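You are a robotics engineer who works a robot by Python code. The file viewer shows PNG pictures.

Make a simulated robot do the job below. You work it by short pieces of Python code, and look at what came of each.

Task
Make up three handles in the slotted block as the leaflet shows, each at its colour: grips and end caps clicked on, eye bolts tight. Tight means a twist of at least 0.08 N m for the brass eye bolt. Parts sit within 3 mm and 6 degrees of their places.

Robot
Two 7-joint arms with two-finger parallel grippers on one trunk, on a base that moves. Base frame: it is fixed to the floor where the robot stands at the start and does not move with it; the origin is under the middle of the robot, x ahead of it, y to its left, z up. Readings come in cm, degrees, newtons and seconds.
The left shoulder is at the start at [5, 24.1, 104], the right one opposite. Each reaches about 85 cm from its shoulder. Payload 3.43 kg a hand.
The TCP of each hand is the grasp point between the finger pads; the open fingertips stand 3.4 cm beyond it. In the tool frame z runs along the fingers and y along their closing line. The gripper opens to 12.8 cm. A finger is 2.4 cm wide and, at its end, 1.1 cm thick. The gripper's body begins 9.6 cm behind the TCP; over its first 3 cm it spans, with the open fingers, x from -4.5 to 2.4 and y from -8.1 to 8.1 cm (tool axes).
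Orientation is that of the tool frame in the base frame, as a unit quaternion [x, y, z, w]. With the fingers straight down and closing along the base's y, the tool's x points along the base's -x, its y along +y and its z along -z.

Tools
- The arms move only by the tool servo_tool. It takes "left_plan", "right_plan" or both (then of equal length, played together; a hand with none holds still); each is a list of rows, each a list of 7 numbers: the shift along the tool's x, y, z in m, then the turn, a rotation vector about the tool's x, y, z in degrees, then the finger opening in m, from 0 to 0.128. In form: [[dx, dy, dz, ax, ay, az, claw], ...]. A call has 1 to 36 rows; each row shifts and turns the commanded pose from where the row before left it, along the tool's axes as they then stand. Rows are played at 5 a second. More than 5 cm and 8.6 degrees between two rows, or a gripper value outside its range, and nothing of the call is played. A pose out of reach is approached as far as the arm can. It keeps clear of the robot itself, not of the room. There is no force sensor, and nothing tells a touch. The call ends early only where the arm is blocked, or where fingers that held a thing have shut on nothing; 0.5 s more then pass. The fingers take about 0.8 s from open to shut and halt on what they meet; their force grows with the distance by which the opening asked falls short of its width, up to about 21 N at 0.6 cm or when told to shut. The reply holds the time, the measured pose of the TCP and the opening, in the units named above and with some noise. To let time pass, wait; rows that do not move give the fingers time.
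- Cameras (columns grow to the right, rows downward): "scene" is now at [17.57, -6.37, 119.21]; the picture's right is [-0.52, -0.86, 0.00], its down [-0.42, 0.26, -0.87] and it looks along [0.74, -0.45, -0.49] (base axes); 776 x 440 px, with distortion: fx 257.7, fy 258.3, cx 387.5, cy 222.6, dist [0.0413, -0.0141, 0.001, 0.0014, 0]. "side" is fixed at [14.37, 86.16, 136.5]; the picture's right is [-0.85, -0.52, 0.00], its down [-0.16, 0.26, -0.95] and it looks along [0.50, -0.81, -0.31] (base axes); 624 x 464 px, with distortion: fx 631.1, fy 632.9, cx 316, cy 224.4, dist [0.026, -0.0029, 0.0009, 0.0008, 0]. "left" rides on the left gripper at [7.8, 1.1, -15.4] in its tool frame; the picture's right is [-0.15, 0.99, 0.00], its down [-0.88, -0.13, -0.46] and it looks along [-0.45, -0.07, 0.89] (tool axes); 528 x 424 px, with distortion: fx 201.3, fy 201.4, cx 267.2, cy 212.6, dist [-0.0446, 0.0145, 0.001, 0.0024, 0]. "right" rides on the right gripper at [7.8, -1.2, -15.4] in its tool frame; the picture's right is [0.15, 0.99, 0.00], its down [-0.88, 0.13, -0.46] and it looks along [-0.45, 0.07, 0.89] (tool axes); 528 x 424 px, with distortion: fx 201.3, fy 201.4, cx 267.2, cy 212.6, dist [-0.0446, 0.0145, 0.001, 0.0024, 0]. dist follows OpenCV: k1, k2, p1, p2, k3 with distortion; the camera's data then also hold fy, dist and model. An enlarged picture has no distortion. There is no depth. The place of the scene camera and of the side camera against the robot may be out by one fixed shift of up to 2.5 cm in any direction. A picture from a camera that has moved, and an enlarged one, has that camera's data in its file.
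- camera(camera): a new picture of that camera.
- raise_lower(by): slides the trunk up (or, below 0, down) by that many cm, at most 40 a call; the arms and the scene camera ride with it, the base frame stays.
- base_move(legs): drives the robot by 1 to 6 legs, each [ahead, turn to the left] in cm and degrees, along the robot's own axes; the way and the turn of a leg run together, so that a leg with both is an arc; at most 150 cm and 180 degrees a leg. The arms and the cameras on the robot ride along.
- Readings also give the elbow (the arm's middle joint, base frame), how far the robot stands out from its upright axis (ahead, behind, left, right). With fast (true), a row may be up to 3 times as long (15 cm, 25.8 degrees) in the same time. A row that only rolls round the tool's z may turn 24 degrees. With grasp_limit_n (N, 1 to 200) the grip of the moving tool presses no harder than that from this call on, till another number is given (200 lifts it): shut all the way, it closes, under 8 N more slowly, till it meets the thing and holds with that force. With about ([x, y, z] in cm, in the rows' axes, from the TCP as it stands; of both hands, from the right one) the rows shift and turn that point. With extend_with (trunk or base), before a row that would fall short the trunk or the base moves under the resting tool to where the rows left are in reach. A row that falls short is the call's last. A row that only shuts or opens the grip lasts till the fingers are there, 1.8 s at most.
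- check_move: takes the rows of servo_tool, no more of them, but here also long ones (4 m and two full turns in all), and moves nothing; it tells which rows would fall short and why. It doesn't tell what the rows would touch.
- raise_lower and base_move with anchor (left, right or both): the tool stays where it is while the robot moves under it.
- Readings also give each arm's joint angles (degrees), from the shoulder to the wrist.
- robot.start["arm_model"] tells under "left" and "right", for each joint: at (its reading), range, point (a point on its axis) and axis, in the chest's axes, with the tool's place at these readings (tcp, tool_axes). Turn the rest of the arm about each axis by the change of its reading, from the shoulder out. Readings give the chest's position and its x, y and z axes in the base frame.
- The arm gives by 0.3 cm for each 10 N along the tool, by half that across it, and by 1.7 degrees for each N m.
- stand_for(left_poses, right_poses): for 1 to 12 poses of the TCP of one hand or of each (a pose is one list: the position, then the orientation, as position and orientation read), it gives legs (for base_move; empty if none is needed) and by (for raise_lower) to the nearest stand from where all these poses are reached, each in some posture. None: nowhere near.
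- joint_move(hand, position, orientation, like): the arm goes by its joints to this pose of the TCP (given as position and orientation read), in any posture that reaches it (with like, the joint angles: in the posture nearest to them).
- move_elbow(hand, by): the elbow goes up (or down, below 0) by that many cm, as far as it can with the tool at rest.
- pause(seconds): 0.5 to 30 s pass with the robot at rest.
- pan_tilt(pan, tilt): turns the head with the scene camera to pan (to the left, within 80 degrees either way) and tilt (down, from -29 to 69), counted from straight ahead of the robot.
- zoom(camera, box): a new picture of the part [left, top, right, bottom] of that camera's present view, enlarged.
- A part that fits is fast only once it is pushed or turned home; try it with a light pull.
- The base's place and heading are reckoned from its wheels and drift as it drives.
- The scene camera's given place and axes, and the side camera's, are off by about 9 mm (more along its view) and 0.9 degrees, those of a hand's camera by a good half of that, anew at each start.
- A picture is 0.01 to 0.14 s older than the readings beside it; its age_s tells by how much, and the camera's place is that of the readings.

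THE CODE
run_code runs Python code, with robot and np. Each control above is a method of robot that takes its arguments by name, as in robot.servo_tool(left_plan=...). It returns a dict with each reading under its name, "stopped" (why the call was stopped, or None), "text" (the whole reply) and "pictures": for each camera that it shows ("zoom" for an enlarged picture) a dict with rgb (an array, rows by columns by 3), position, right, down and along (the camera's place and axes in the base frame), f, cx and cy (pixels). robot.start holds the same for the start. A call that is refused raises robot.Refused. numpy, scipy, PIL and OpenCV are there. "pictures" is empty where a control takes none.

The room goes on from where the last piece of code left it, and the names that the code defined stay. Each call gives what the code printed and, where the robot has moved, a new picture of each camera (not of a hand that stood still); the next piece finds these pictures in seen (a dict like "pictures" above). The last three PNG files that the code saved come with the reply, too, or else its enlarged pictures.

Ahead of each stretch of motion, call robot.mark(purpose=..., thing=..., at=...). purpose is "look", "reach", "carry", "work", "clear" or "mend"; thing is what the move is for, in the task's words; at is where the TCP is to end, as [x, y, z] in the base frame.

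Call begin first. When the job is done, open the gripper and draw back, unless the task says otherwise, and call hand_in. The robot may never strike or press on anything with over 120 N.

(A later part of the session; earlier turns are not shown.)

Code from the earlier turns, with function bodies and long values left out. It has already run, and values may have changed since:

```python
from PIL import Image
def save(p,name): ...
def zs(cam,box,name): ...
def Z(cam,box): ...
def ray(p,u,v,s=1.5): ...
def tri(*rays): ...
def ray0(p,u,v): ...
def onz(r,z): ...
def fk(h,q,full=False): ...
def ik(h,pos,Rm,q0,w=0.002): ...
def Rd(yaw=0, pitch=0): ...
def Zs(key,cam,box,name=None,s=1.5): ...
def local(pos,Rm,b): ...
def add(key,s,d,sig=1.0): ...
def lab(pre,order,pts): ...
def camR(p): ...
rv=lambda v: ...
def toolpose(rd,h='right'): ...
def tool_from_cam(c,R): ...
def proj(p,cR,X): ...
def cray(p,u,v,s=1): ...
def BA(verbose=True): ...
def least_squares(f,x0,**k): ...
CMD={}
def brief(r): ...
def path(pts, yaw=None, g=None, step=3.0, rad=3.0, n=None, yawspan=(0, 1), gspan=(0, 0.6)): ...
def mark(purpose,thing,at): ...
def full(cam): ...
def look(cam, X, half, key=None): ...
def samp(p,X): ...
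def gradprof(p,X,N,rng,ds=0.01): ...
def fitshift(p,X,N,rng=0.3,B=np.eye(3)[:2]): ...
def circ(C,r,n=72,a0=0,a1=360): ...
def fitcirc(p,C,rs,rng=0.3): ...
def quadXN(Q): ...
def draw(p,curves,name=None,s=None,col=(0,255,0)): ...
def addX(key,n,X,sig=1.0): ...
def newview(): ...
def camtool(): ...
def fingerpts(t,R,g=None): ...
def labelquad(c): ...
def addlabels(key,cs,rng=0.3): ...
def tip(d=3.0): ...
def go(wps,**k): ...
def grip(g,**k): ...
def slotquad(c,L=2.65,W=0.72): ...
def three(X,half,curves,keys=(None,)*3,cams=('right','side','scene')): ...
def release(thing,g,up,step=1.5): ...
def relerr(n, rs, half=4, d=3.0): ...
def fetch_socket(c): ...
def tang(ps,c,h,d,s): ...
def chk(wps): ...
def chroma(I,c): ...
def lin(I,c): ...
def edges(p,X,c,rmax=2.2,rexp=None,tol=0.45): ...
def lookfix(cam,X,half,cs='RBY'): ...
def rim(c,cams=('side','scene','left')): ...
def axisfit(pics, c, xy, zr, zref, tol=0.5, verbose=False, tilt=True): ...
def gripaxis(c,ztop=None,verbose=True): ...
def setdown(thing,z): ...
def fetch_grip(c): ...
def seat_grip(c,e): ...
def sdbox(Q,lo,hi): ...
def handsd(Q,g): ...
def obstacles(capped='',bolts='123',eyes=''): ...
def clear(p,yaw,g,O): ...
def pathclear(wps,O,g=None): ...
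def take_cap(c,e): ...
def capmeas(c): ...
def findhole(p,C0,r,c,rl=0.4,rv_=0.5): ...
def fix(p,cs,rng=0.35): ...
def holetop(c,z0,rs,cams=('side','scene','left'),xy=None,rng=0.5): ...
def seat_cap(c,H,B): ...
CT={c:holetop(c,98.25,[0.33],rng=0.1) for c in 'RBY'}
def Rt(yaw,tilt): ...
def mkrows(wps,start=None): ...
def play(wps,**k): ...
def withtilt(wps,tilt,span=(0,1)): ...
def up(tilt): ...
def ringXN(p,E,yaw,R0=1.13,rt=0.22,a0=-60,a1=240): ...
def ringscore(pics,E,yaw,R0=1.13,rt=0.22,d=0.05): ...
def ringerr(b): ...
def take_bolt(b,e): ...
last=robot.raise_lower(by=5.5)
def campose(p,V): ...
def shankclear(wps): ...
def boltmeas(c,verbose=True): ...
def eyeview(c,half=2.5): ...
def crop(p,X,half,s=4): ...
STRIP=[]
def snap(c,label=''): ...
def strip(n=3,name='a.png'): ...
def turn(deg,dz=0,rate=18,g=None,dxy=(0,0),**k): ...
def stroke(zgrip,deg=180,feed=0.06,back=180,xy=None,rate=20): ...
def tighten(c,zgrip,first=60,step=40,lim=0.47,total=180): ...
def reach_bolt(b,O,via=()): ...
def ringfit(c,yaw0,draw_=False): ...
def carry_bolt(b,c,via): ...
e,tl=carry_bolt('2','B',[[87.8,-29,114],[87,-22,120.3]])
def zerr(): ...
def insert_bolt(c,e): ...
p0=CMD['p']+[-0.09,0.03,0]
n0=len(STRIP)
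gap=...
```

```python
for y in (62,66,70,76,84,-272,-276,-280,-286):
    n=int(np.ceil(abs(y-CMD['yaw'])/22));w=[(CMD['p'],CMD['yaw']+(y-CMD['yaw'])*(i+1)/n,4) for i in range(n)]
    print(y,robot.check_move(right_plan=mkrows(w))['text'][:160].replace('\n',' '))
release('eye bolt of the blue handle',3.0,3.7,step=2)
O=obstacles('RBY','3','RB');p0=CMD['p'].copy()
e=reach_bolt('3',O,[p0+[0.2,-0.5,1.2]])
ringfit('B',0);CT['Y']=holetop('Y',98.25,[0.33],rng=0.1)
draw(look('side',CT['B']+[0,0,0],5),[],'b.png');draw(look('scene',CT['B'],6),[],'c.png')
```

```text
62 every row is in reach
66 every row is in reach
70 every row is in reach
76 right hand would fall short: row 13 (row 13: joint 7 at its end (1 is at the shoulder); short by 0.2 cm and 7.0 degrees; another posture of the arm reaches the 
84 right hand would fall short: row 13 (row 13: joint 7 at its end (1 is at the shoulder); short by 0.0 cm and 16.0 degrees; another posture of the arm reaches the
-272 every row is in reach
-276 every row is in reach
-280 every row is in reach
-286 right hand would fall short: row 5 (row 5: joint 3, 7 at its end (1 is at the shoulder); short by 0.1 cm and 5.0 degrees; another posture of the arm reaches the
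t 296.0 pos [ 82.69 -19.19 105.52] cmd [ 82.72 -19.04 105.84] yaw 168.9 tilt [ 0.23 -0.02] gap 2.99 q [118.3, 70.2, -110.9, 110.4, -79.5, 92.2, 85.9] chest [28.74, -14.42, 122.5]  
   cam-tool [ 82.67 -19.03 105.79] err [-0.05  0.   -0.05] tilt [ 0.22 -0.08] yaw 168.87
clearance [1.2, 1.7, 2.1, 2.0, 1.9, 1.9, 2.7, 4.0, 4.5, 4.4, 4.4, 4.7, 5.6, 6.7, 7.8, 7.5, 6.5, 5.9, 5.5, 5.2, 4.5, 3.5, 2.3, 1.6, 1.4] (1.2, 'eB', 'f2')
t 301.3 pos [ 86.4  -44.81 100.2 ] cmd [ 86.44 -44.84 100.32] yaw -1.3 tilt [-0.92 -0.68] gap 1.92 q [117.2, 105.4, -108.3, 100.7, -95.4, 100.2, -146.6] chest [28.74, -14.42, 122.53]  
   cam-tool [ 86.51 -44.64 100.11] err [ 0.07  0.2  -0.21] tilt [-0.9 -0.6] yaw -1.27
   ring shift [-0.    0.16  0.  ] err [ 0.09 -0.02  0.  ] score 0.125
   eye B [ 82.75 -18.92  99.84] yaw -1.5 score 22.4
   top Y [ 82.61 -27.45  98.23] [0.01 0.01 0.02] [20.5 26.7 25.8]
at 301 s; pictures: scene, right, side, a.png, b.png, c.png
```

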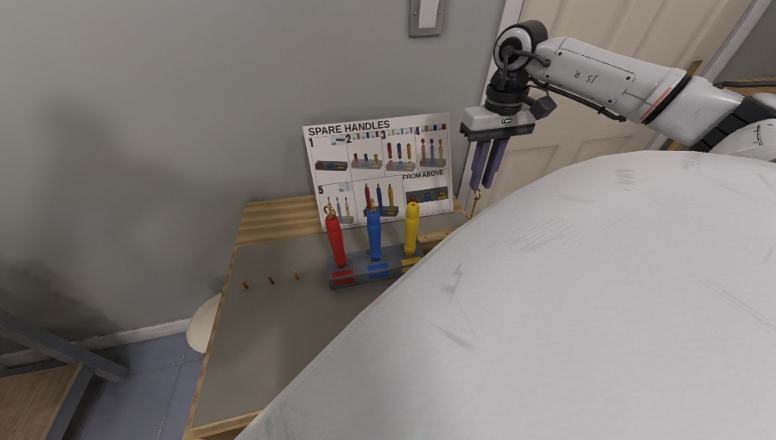

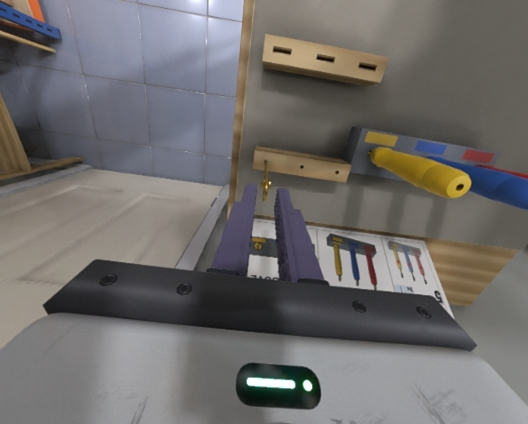

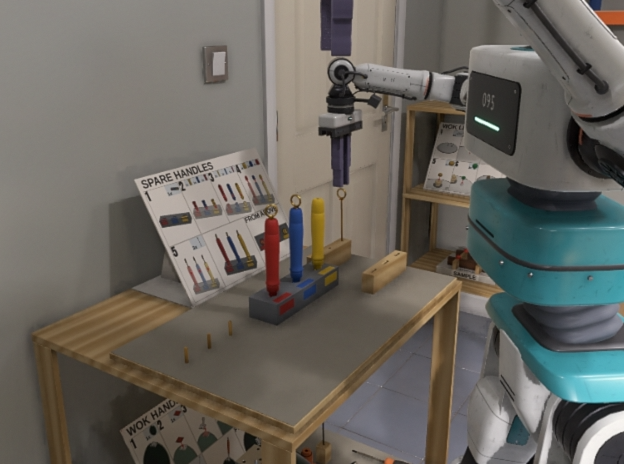

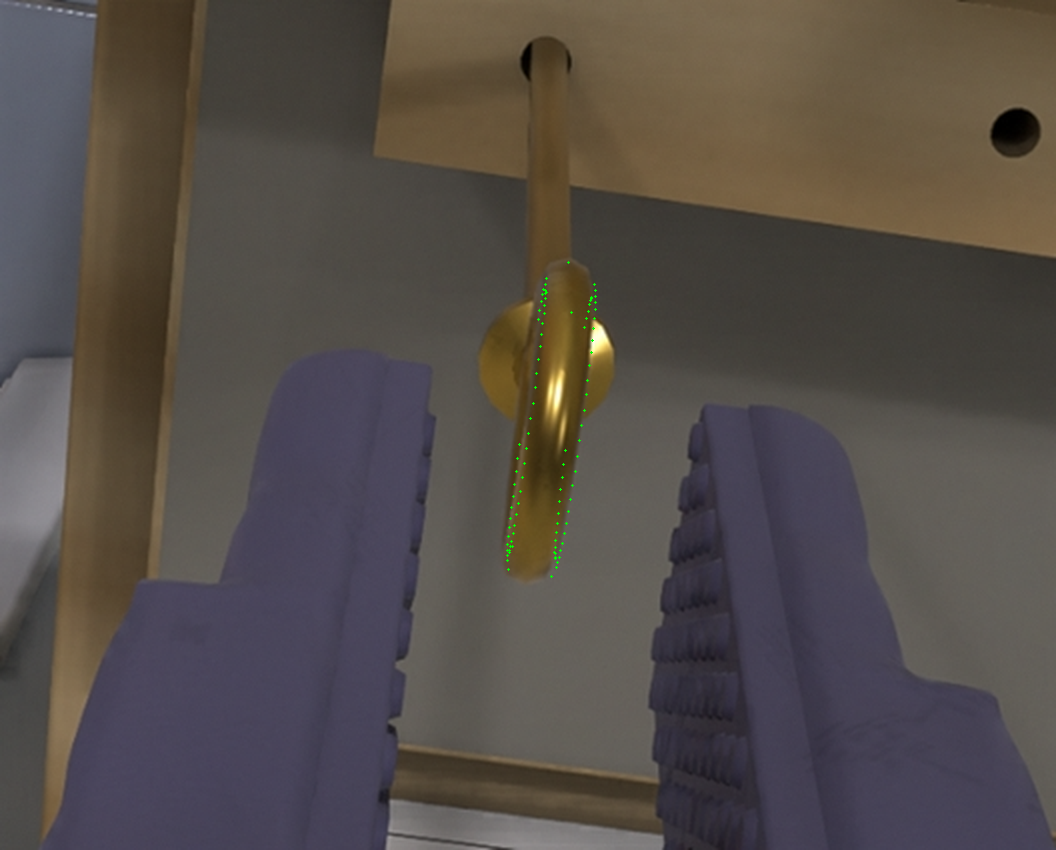

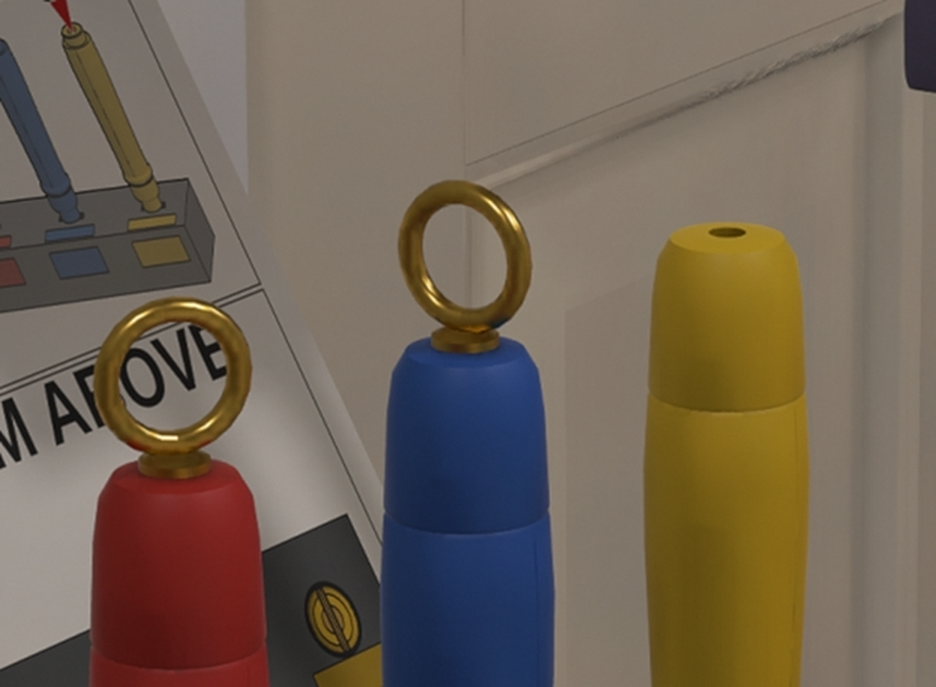

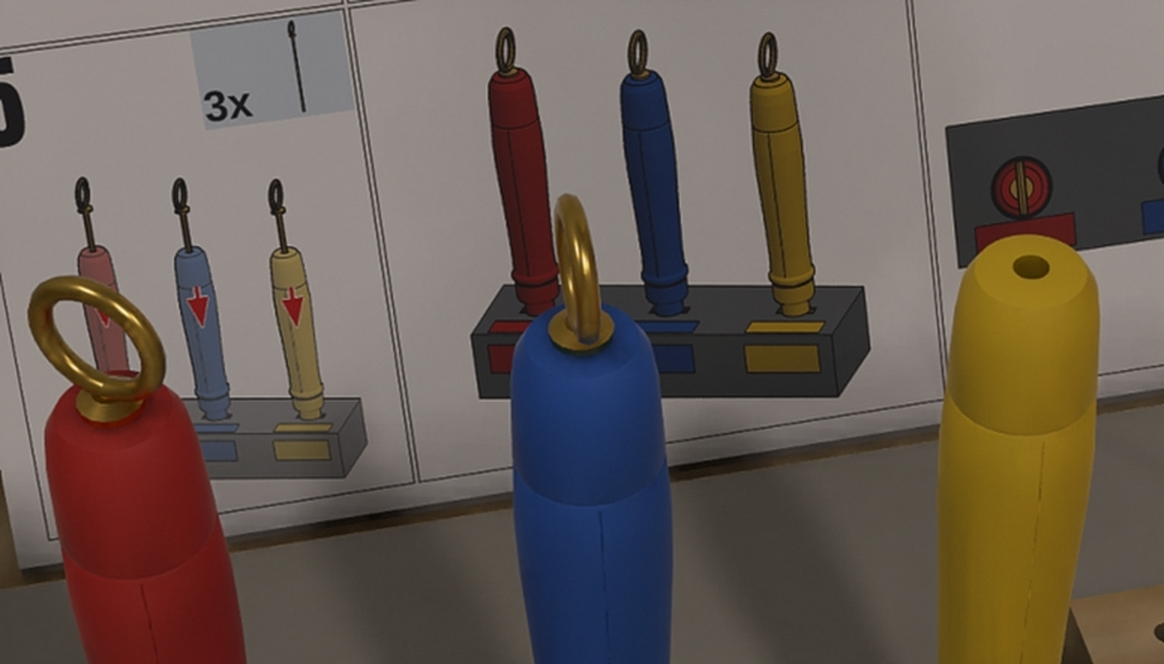

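```python
CMD['p']=CMD['p']-[0,0,0.23]
r=take_bolt('3',np.array([0.04,-0.02]));assert 0.2<r['right_finger_gap']<0.6
e,tl=carry_bolt('3','Y',[[86.5,-35,114],[85.5,-31,120.3]])
```

```text
t 302.8 pos [ 86.21 -44.91  96.84] cmd [ 86.34 -44.86  96.95] yaw -1.3 tilt [-0.92 -0.56] gap 1.92 q [117.7, 106.5, -113.8, 101.1, -96.9, 95.3, -146.6] chest [28.73, -14.42, 122.51]  
   cam-tool [ 86.24 -44.75  96.92] err [-0.1   0.11 -0.03] tilt [-0.82 -0.52] yaw -1.29
t 304.3 pos [ 86.22 -44.92  96.84] cmd [ 86.34 -44.86  96.95] yaw -1.3 tilt [-0.81 -0.56] gap 0.38 q [117.6, 106.5, -113.8, 101.1, -96.9, 95.2, -146.6] chest [28.73, -14.42, 122.51]  
   cam-tool [ 86.25 -44.75  96.91] err [-0.09  0.11 -0.04] tilt [-0.8  -0.53] yaw -1.30
0.41970610211143367
t 310.1 pos [ 82.38 -27.51 118.33] cmd [ 82.61 -27.57 118.3 ] yaw 1.0 tilt [-0.12  0.11] gap 0.39 q [0.2, 121.3, 12.9, 104.4, -56.4, 93.3, -125.9] chest [28.75, -14.42, 122.51]  
   cam-tool [ 82.59 -27.35 118.42] err [-0.03  0.22  0.12] tilt [-0.04  0.04] yaw 1.02
     side 0.02/0.21 0.02/0.21 0.02/0.22 0.02/0.22 0.02/0.22 0.02/0.22 0.02/0.22 0.03/0.22 0.03/0.22 0.03/0.22
     scene 0.09/0.20 0.09/0.21 0.09/0.21 0.09/0.21 0.10/0.21 0.10/0.21 0.10/0.21 0.10/0.21 0.10/0.21 0.10/0.22
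     left 0.03/0.19 0.04/0.18 0.04/0.21 0.04/0.21 0.05/0.21 0.08/0.19 0.06/0.21 0.07/0.21 0.07/0.21 0.08/0.21
   axis [ 82.55 -27.34] tilt [0.17 0.08] n 30 rms 0.007 cond 71
   tip err [-0.06  0.11]
at 310 s; pictures: scene, right, side, a.png, b.png, c.png
```

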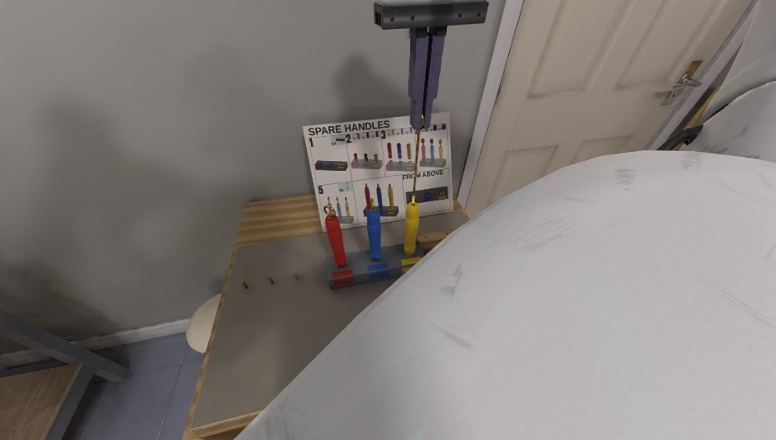

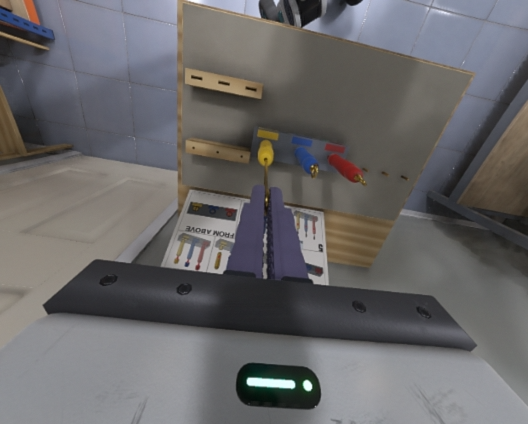

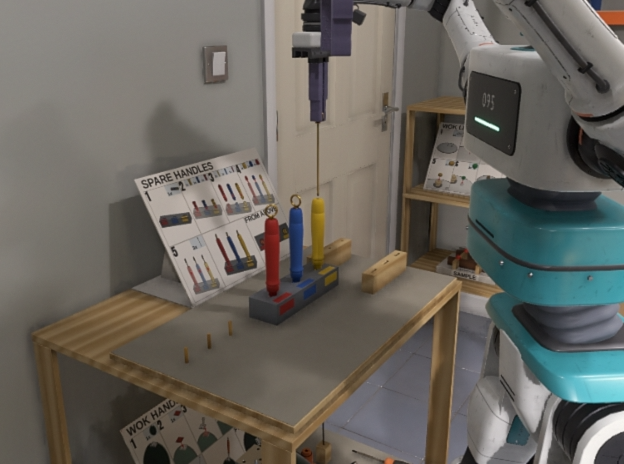

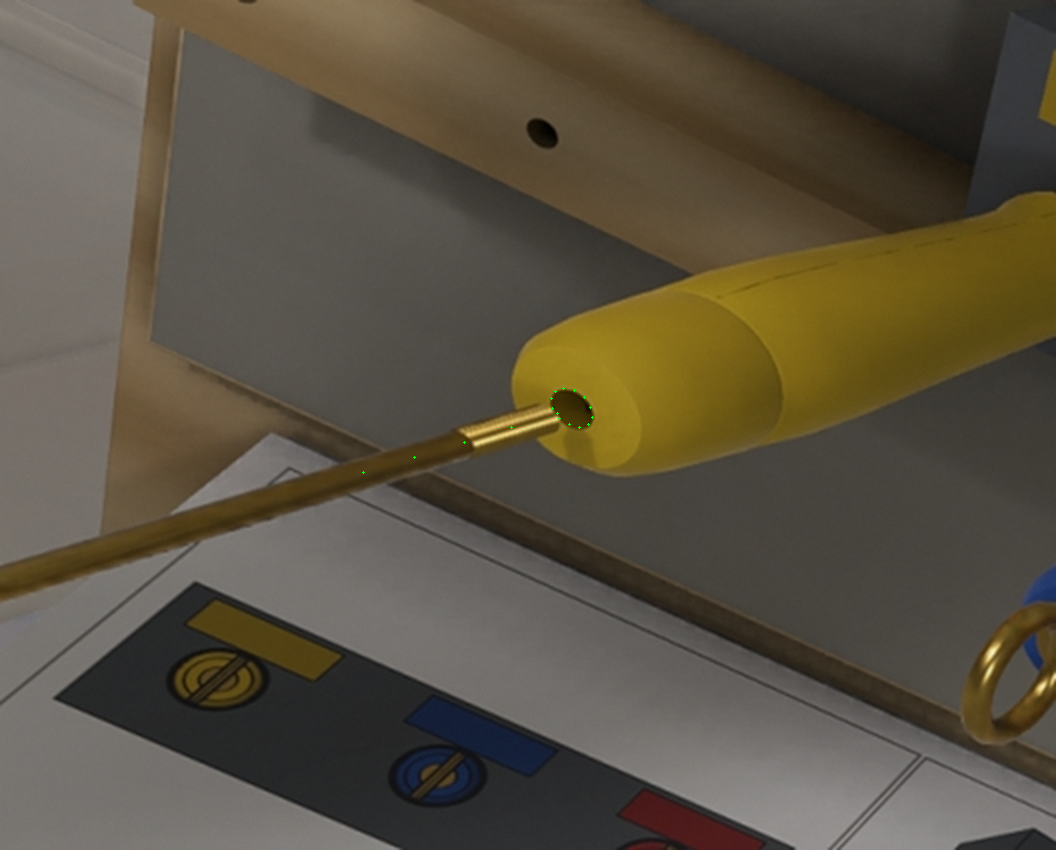

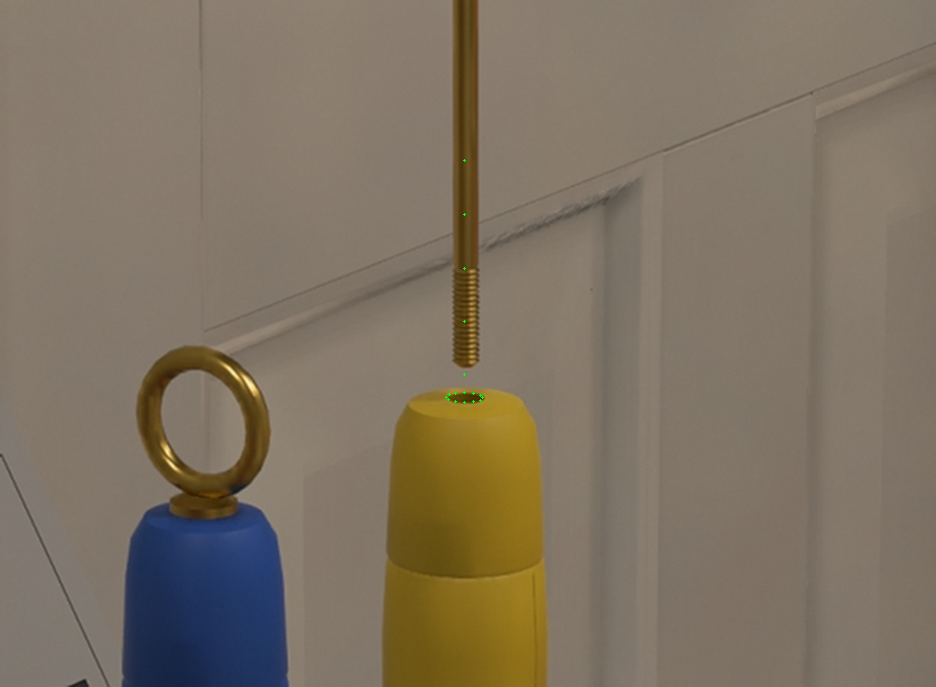

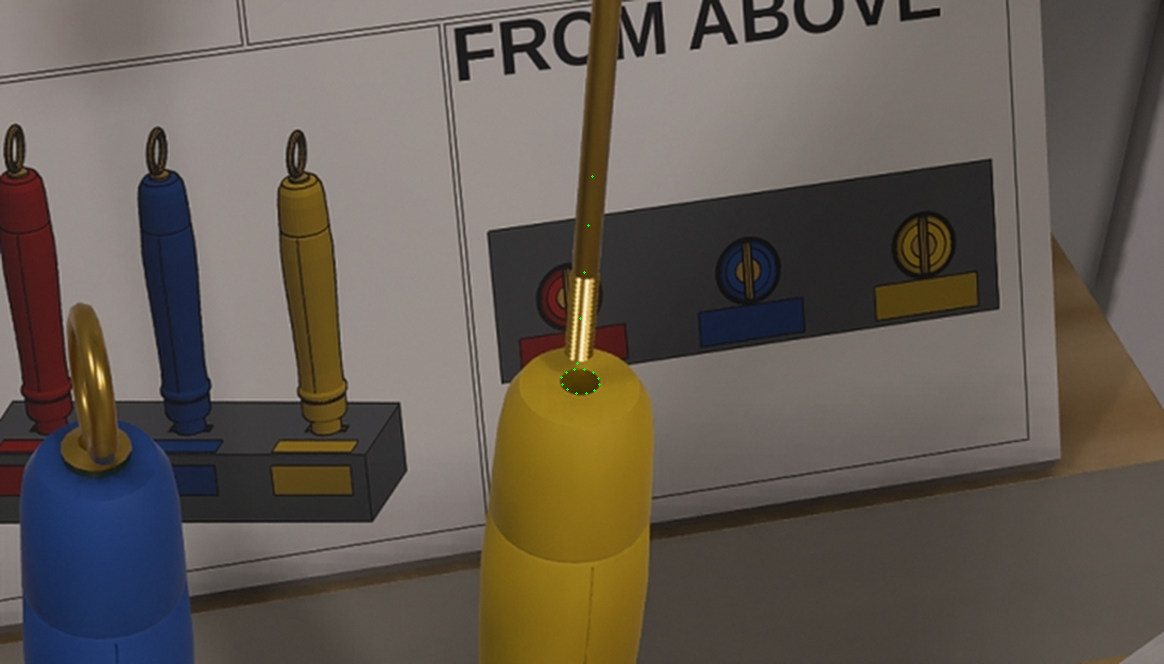

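```python
p0=CMD['p'];w=path([[p0[0],p0[1],102.1]],step=1.5);w+=[(w[-1][0],1-21*(i+1),0) for i in range(13)];chk(w)
ps=insert_bolt('Y',e*0.85)
```

```text
t 311.0 pos [ 82.49 -27.67 117.9 ] cmd [ 82.66 -27.65 117.88] yaw 1.0 tilt [-0.11 -0.  ] gap 0.39 q [0.6, 120.7, 12.3, 104.9, -57.0, 93.1, -125.8] chest [28.74, -14.42, 122.51]  
   cam-tool [ 82.62 -27.46 117.91] err [-0.04  0.19  0.03] tilt [-0.    0.08] yaw 1.10
   axis [ 82.59 -27.54] tilt [0.13 0.12] n 30 rms 0.008 cond 71
   tip err [-0.03 -0.09]
t 312.0 pos [ 82.53 -27.57 117.03] cmd [ 82.68 -27.6  116.98] yaw 1.0 tilt [-0.11 -0.  ] gap 0.39 q [0.4, 120.0, 11.6, 106.0, -57.9, 92.1, -125.3] chest [28.73, -14.42, 122.51]  
   cam-tool [ 82.62 -27.56 116.98] err [-0.06  0.04 -0.  ] tilt [ 0.05 -0.01] yaw 1.14
   axis [ 82.57 -27.48] tilt [0.22 0.04] n 30 rms 0.008 cond 87
   tip err [-0.04 -0.02]
t 314.7 pos [ 82.6  -27.66 102.96] cmd [ 82.72 -27.57 103.1 ] yaw 1.0 tilt [-0.11 -0.  ] gap 0.39 q [-7.2, 111.0, 1.6, 115.4, -73.3, 75.9, -119.9] chest [28.71, -14.5, 122.7]  
   cam-tool [ 82.68 -27.5  102.91] err [-0.04  0.07 -0.19] tilt [-0.04 -0.02] yaw 0.99
at 315 s; pictures: scene, right, side, a.png, b.png, c.png
```

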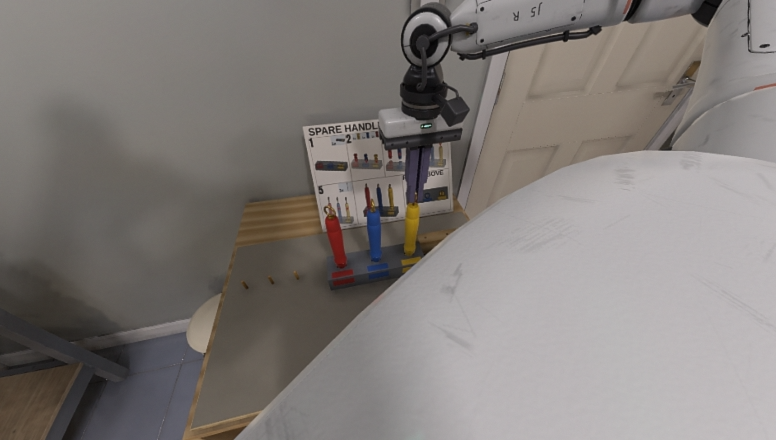

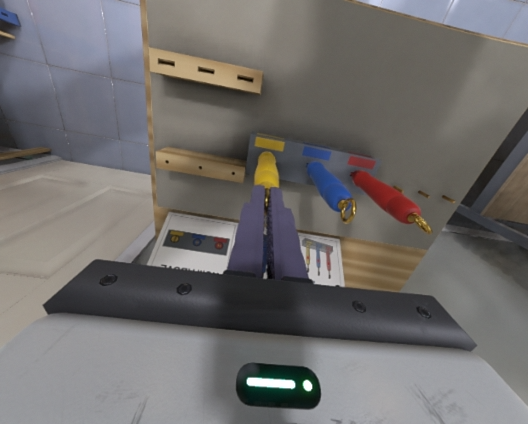

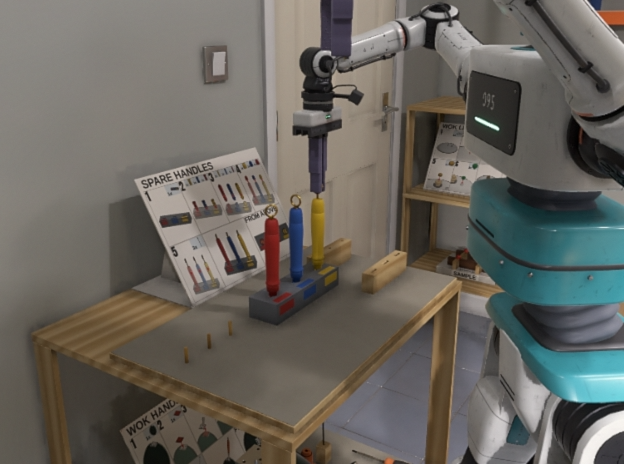

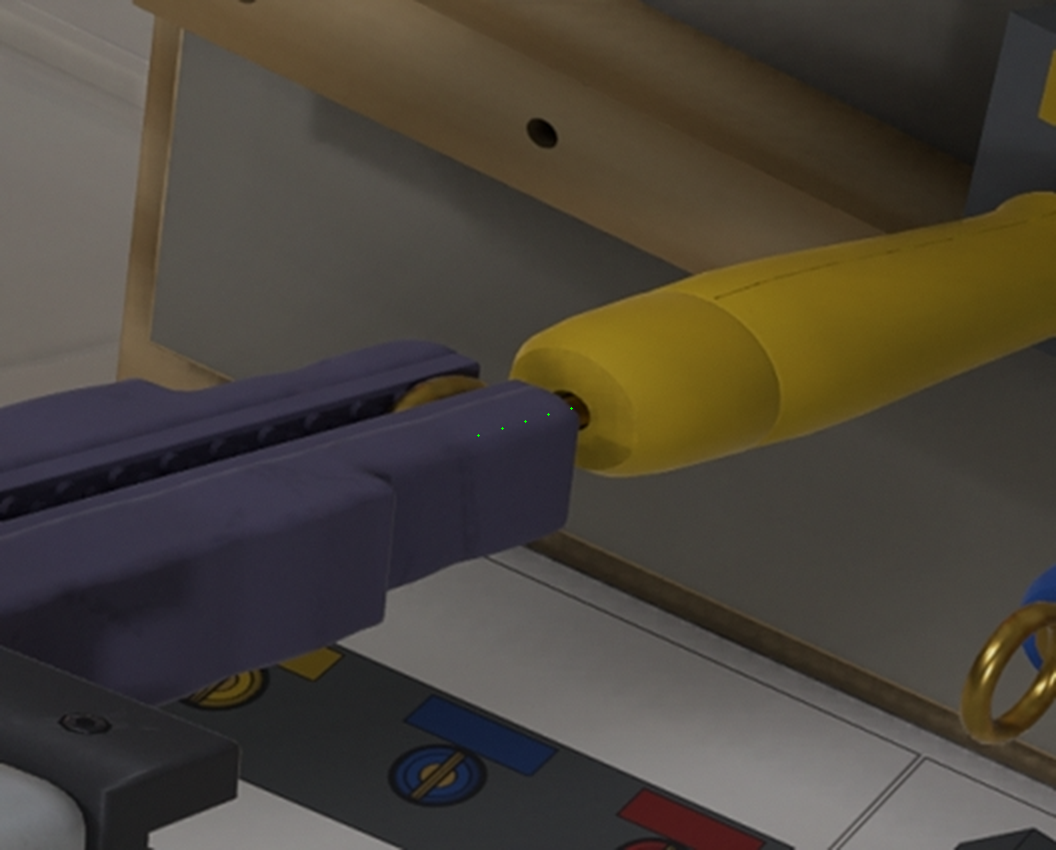

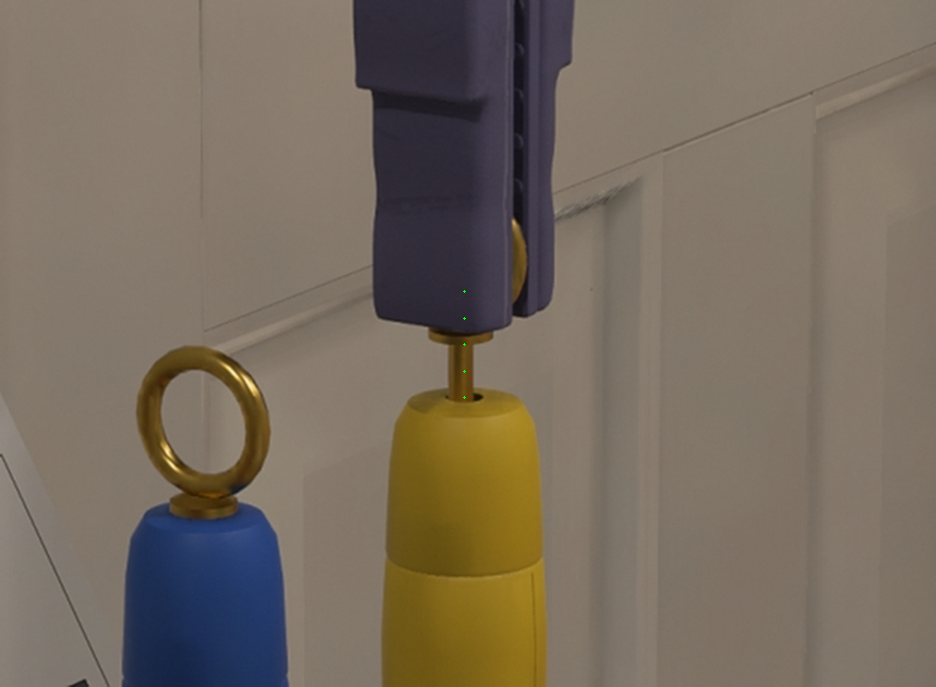

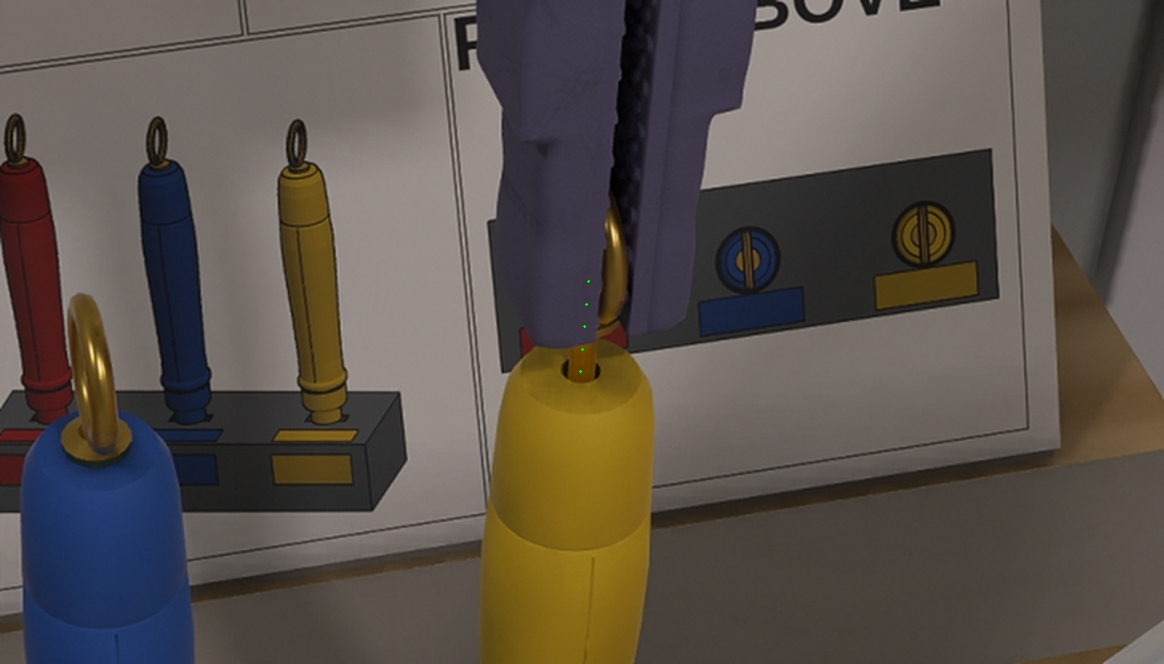

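```python
p0=CMD['p'].copy();xy=p0[:2]+[-0.09,0.02]
mark('carry','eye bolt of the yellow handle',[*xy,102.25])
go(path([p0-[0.03,0,0.2],[*xy,102.25]],n=5,rad=0.1));snap('Y')
mark('work','eye bolt of the yellow handle',[*xy,102.0])
turn(268,-0.08,rate=21);snap('Y');strip(2);print(zerr())
```

```text
t 315.9 pos [ 82.37 -27.56 102.38] cmd [ 82.63 -27.55 102.25] yaw 1.0 tilt [0.11 0.  ] gap 0.39 q [-7.9, 110.7, 1.2, 116.1, -74.4, 74.9, -119.2] chest [28.68, -14.5, 122.71]  
   cam-tool [ 82.46 -27.36 102.41] err [-0.16  0.19  0.16] tilt [0.14 0.07] yaw 1.03
t 318.9 pos [ 82.61 -27.6  102.37] cmd [ 82.63 -27.55 102.17] yaw 92.8 tilt [0.32 0.17] gap 0.39 q [-11.6, 134.2, -11.5, 116.1, -54.5, 52.7, 137.3] chest [28.69, -14.35, 122.56]  
   cam-tool [ 82.42 -27.38 102.3 ] err [-0.2   0.17  0.13] tilt [0.24 0.14] yaw 92.80
0.16640181215053929
at 319 s; pictures: scene, right, side, a.png
```

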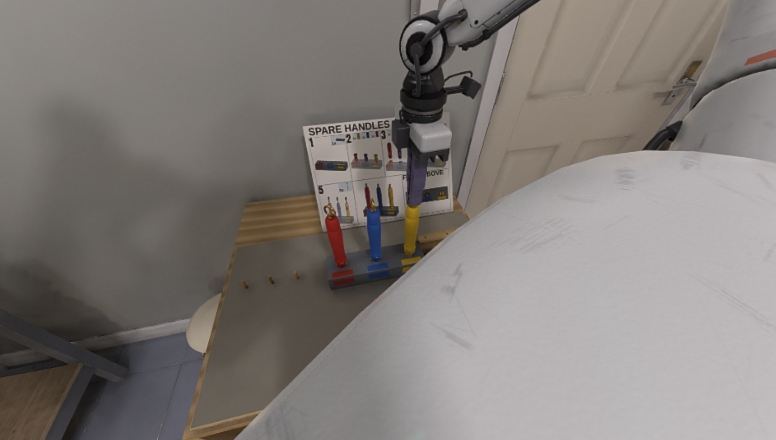

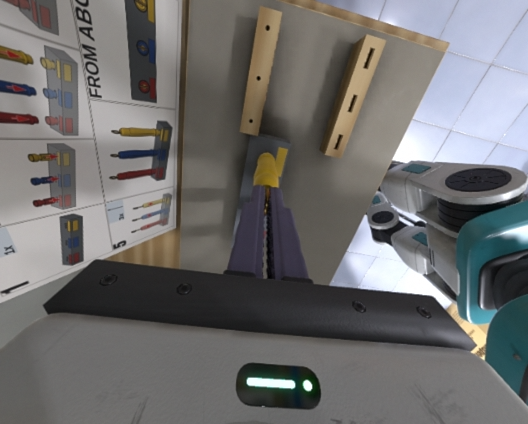

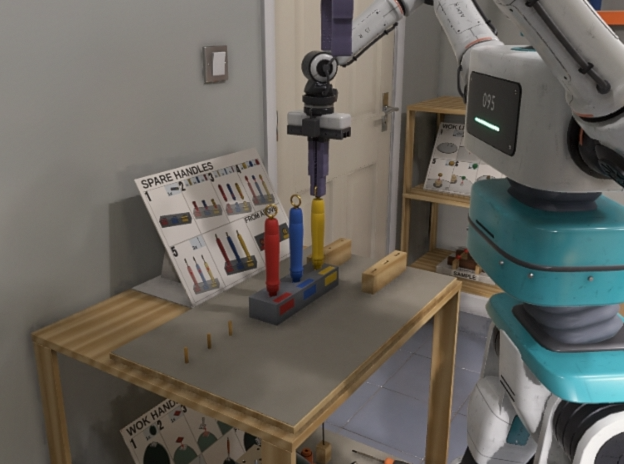

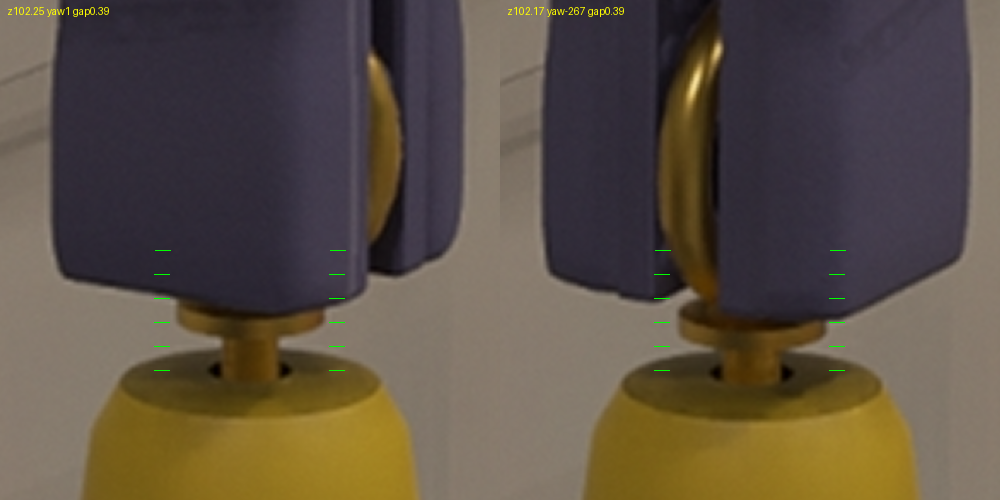

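```python
gap=0.345
for i in range(3):
    r=stroke(102.0+gap-0.05,feed=0.05,rate=22.5);gap-=0.05;snap('Y');print('zerr',zerr())
    if r['right_finger_gap']>0.47 or r['stopped']: break
strip(3)
```

```text
t 326.8 pos [ 82.5  -27.63 102.2 ] cmd [ 82.63 -27.55 102.25] yaw 92.8 tilt [0.16 0.  ] gap 0.39 q [-11.4, 132.8, -10.7, 116.2, -56.0, 53.8, 138.5] chest [28.73, -14.37, 122.56]  
   cam-tool [ 82.42 -27.44 102.34] err [-0.21  0.11  0.09] tilt [0.21 0.16] yaw 92.81
zerr 0.023213927910120447
t 333.7 pos [ 82.4  -27.53 102.24] cmd [ 82.63 -27.55 102.2 ] yaw 92.8 tilt [ 0.25 -0.08] gap 0.39 q [-11.5, 132.6, -10.5, 116.1, -56.4, 54.1, 138.7] chest [28.77, -14.42, 122.51]  
   cam-tool [ 82.37 -27.39 102.14] err [-0.26  0.16 -0.05] tilt [ 0.18 -0.17] yaw 93.02
zerr -0.003554986868024912
t 340.8 pos [ 82.49 -27.52 102.09] cmd [ 82.63 -27.55 102.15] yaw 92.9 tilt [0.16 0.17] gap 0.39 q [-11.1, 131.2, -10.1, 116.0, -57.5, 55.0, 139.2] chest [28.76, -14.41, 122.52]  
   cam-tool [ 82.34 -27.38 101.96] err [-0.28  0.17 -0.19] tilt [0.1  0.15] yaw 93.05
zerr -0.1212315332117555
at 341 s; pictures: scene, side, a.png
```

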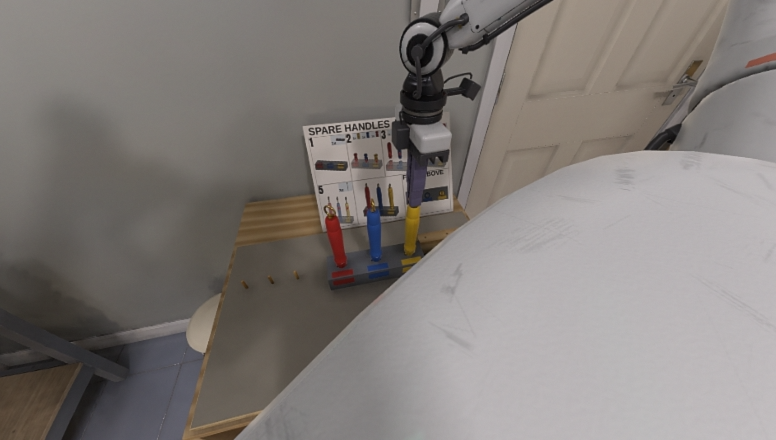

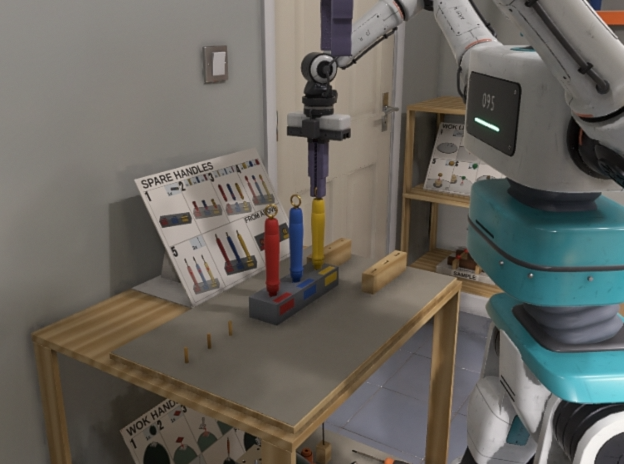

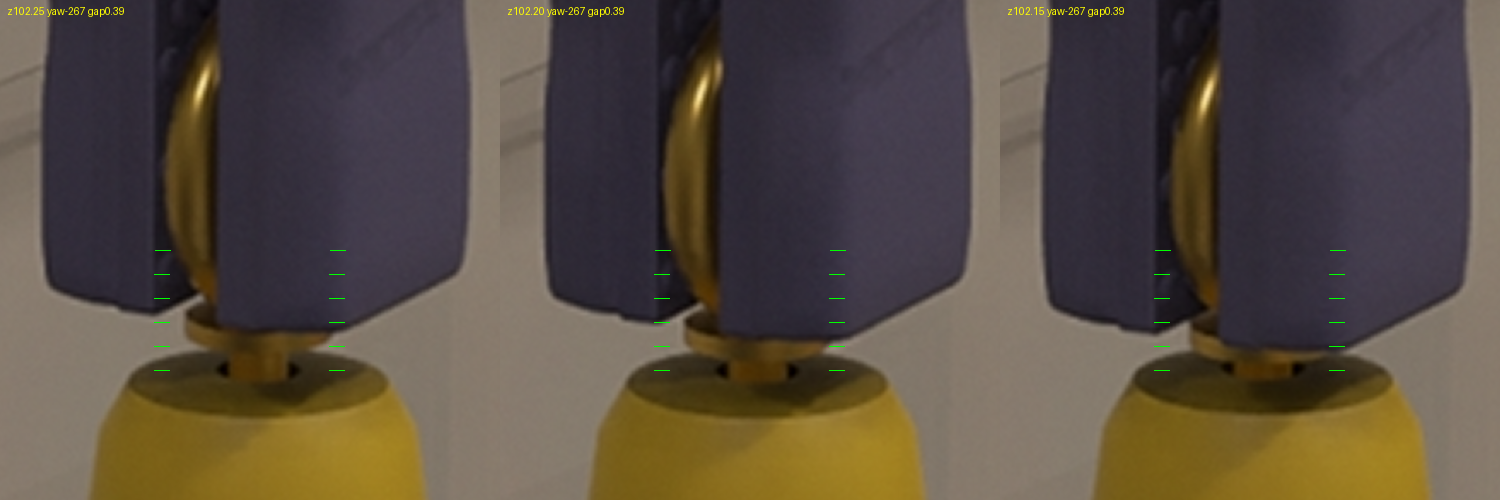

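```python
xy=np.array([82.73,-27.52])
for i in range(3):
    r=stroke(102.0+gap+0.17+0.03*i,feed=0.05,rate=22.5,xy=xy);gap-=0.05;snap('Y');print('zerr',zerr())
    if r['right_finger_gap']>0.47 or r['stopped']: break
strip(3)
```

```text
t 347.8 pos [ 82.6  -27.62 102.19] cmd [ 82.73 -27.52 102.31] yaw 93.0 tilt [-0.    0.16] gap 0.39 q [-10.9, 130.5, -9.7, 115.7, -57.9, 55.9, 139.3] chest [28.76, -14.43, 122.52]  
   cam-tool [ 82.41 -27.54 102.18] err [-0.32 -0.02 -0.14] tilt [-0.02  0.21] yaw 92.95
zerr -0.1306884442702767
t 354.7 pos [ 82.54 -27.62 102.16] cmd [ 82.73 -27.52 102.3 ] yaw 93.0 tilt [0.16 0.  ] gap 0.39 q [-10.9, 130.2, -9.4, 116.0, -58.6, 56.1, 140.0] chest [28.76, -14.41, 122.52]  
   cam-tool [ 82.42 -27.44 102.11] err [-0.31  0.08 -0.19] tilt [0.17 0.02] yaw 93.12
zerr -0.16089318335683345
t 361.6 pos [ 82.63 -27.47 102.13] cmd [ 82.73 -27.52 102.28] yaw 92.4 tilt [-0.08 -0.08] gap 0.39 q [-11.4, 130.0, -8.9, 115.7, -58.8, 56.5, 140.7] chest [28.73, -14.41, 122.52]  
   cam-tool [ 82.55 -27.38 102.09] err [-0.18  0.14 -0.18] tilt [ 0.02 -0.13] yaw 92.56
zerr -0.1640828205349436
at 362 s; pictures: scene, side, a.png
```

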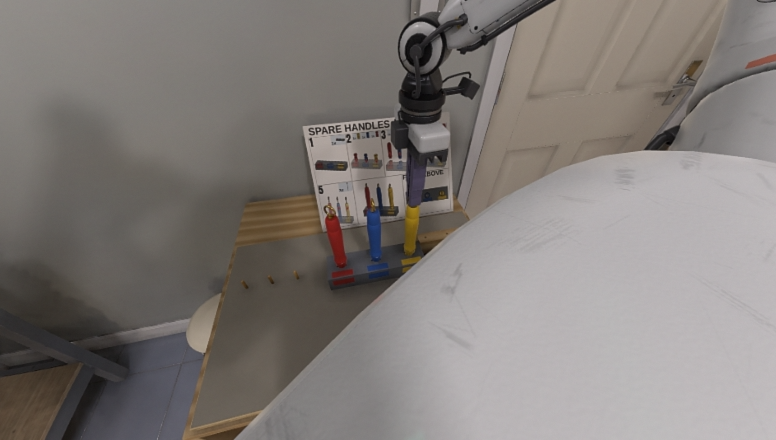

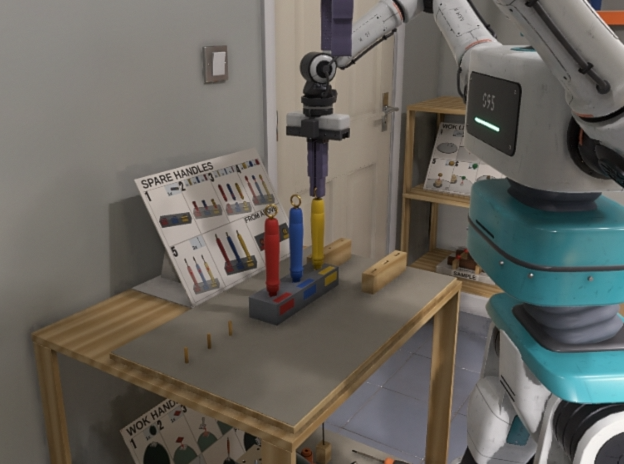

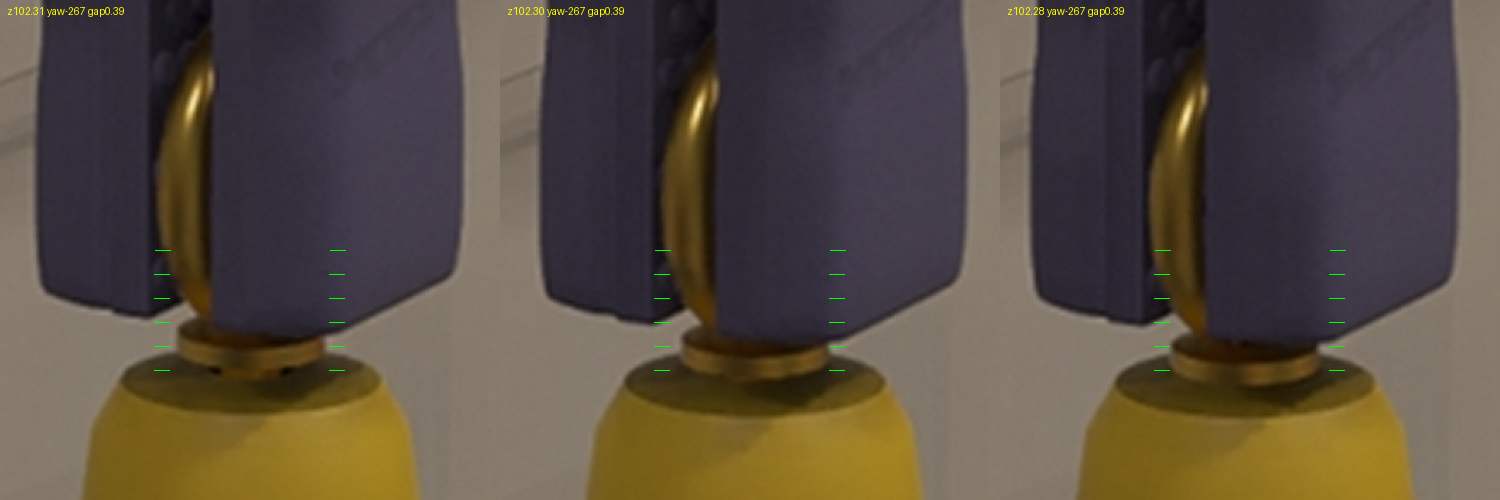

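```python
n0=len(STRIP)
r=tighten('Y',102.25,first=104,step=12,lim=0.6,total=130);strip(len(STRIP)-n0);print(zerr(),CMD)
```

```text
t 368.4 pos [ 82.54 -27.65 102.02] cmd [ 82.73 -27.52 102.22] yaw 169.3 tilt [-0.1   0.12] gap 0.63 q [-8.7, 117.4, -3.1, 115.7, -69.3, 67.8, 69.8] chest [28.75, -14.41, 122.52]  
   cam-tool [ 82.45 -27.47 102.02] err [-0.28  0.05 -0.2 ] tilt [-0.14  0.14] yaw 169.38
-0.20074798411781103 {'p': array([ 82.73, -27.52, 102.22]), 'yaw': np.float64(-190.96083442010286), 'g': 0, 'tilt': array([0., 0.])}
at 368 s; pictures: scene, right, side, a.png
```

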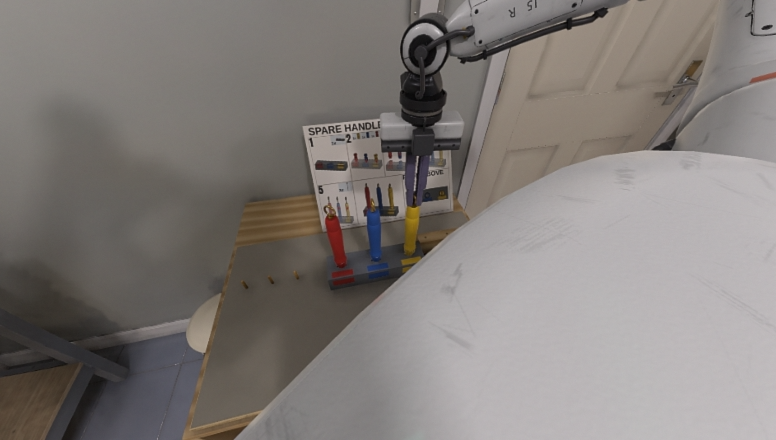

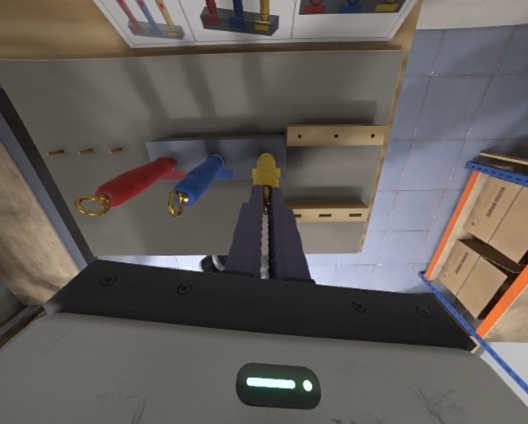

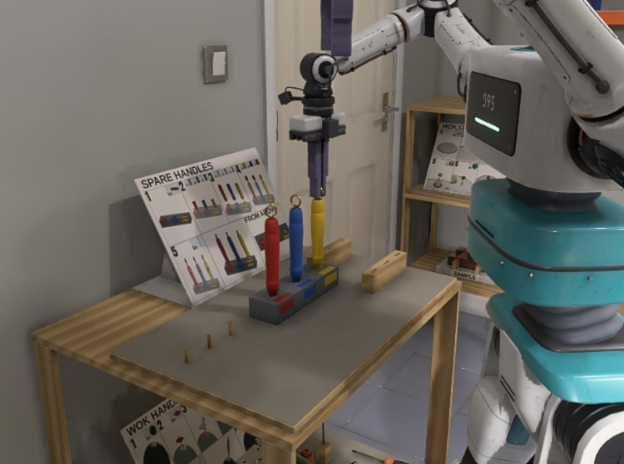

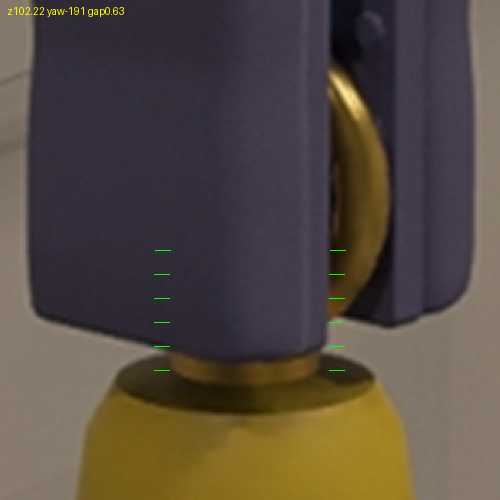

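```python
p0=CMD['p'].copy()
PR=np.array([82.98,-10.61,102.2])
w=[(p0,CMD['yaw'],3.0)]+[(p,y,3.0) for p,y,_ in path([p0+[0,0,5],PR+[0,0,5],PR],yaw=-127.5,step=2.5,rad=2.0,yawspan=(0.15,0.85))]
print(len(w))
print(robot.check_move(right_plan=mkrows(w))['text'])
w2=w+[(PR,-127.5+19.5*(i+1),0) for i in range(10)]
print(robot.check_move(right_plan=mkrows(w2))['text'])
z=robot.zoom(camera='scene',box=[395,165,465,215]);Image.fromarray(z['pictures']['zoom']['rgb']).save('a.png')
z=robot.zoom(camera='right',box=[300,0,420,60]);Image.fromarray(z['pictures']['zoom']['rgb']).save('b.png')
z=robot.zoom(camera='side',box=[130,140,310,310]);Image.fromarray(z['pictures']['zoom']['rgb']).save('c.png')
```

```text
14
every row is in reach
every row is in reach
at 368 s; pictures: scene, side, a.png, b.png, c.png
```

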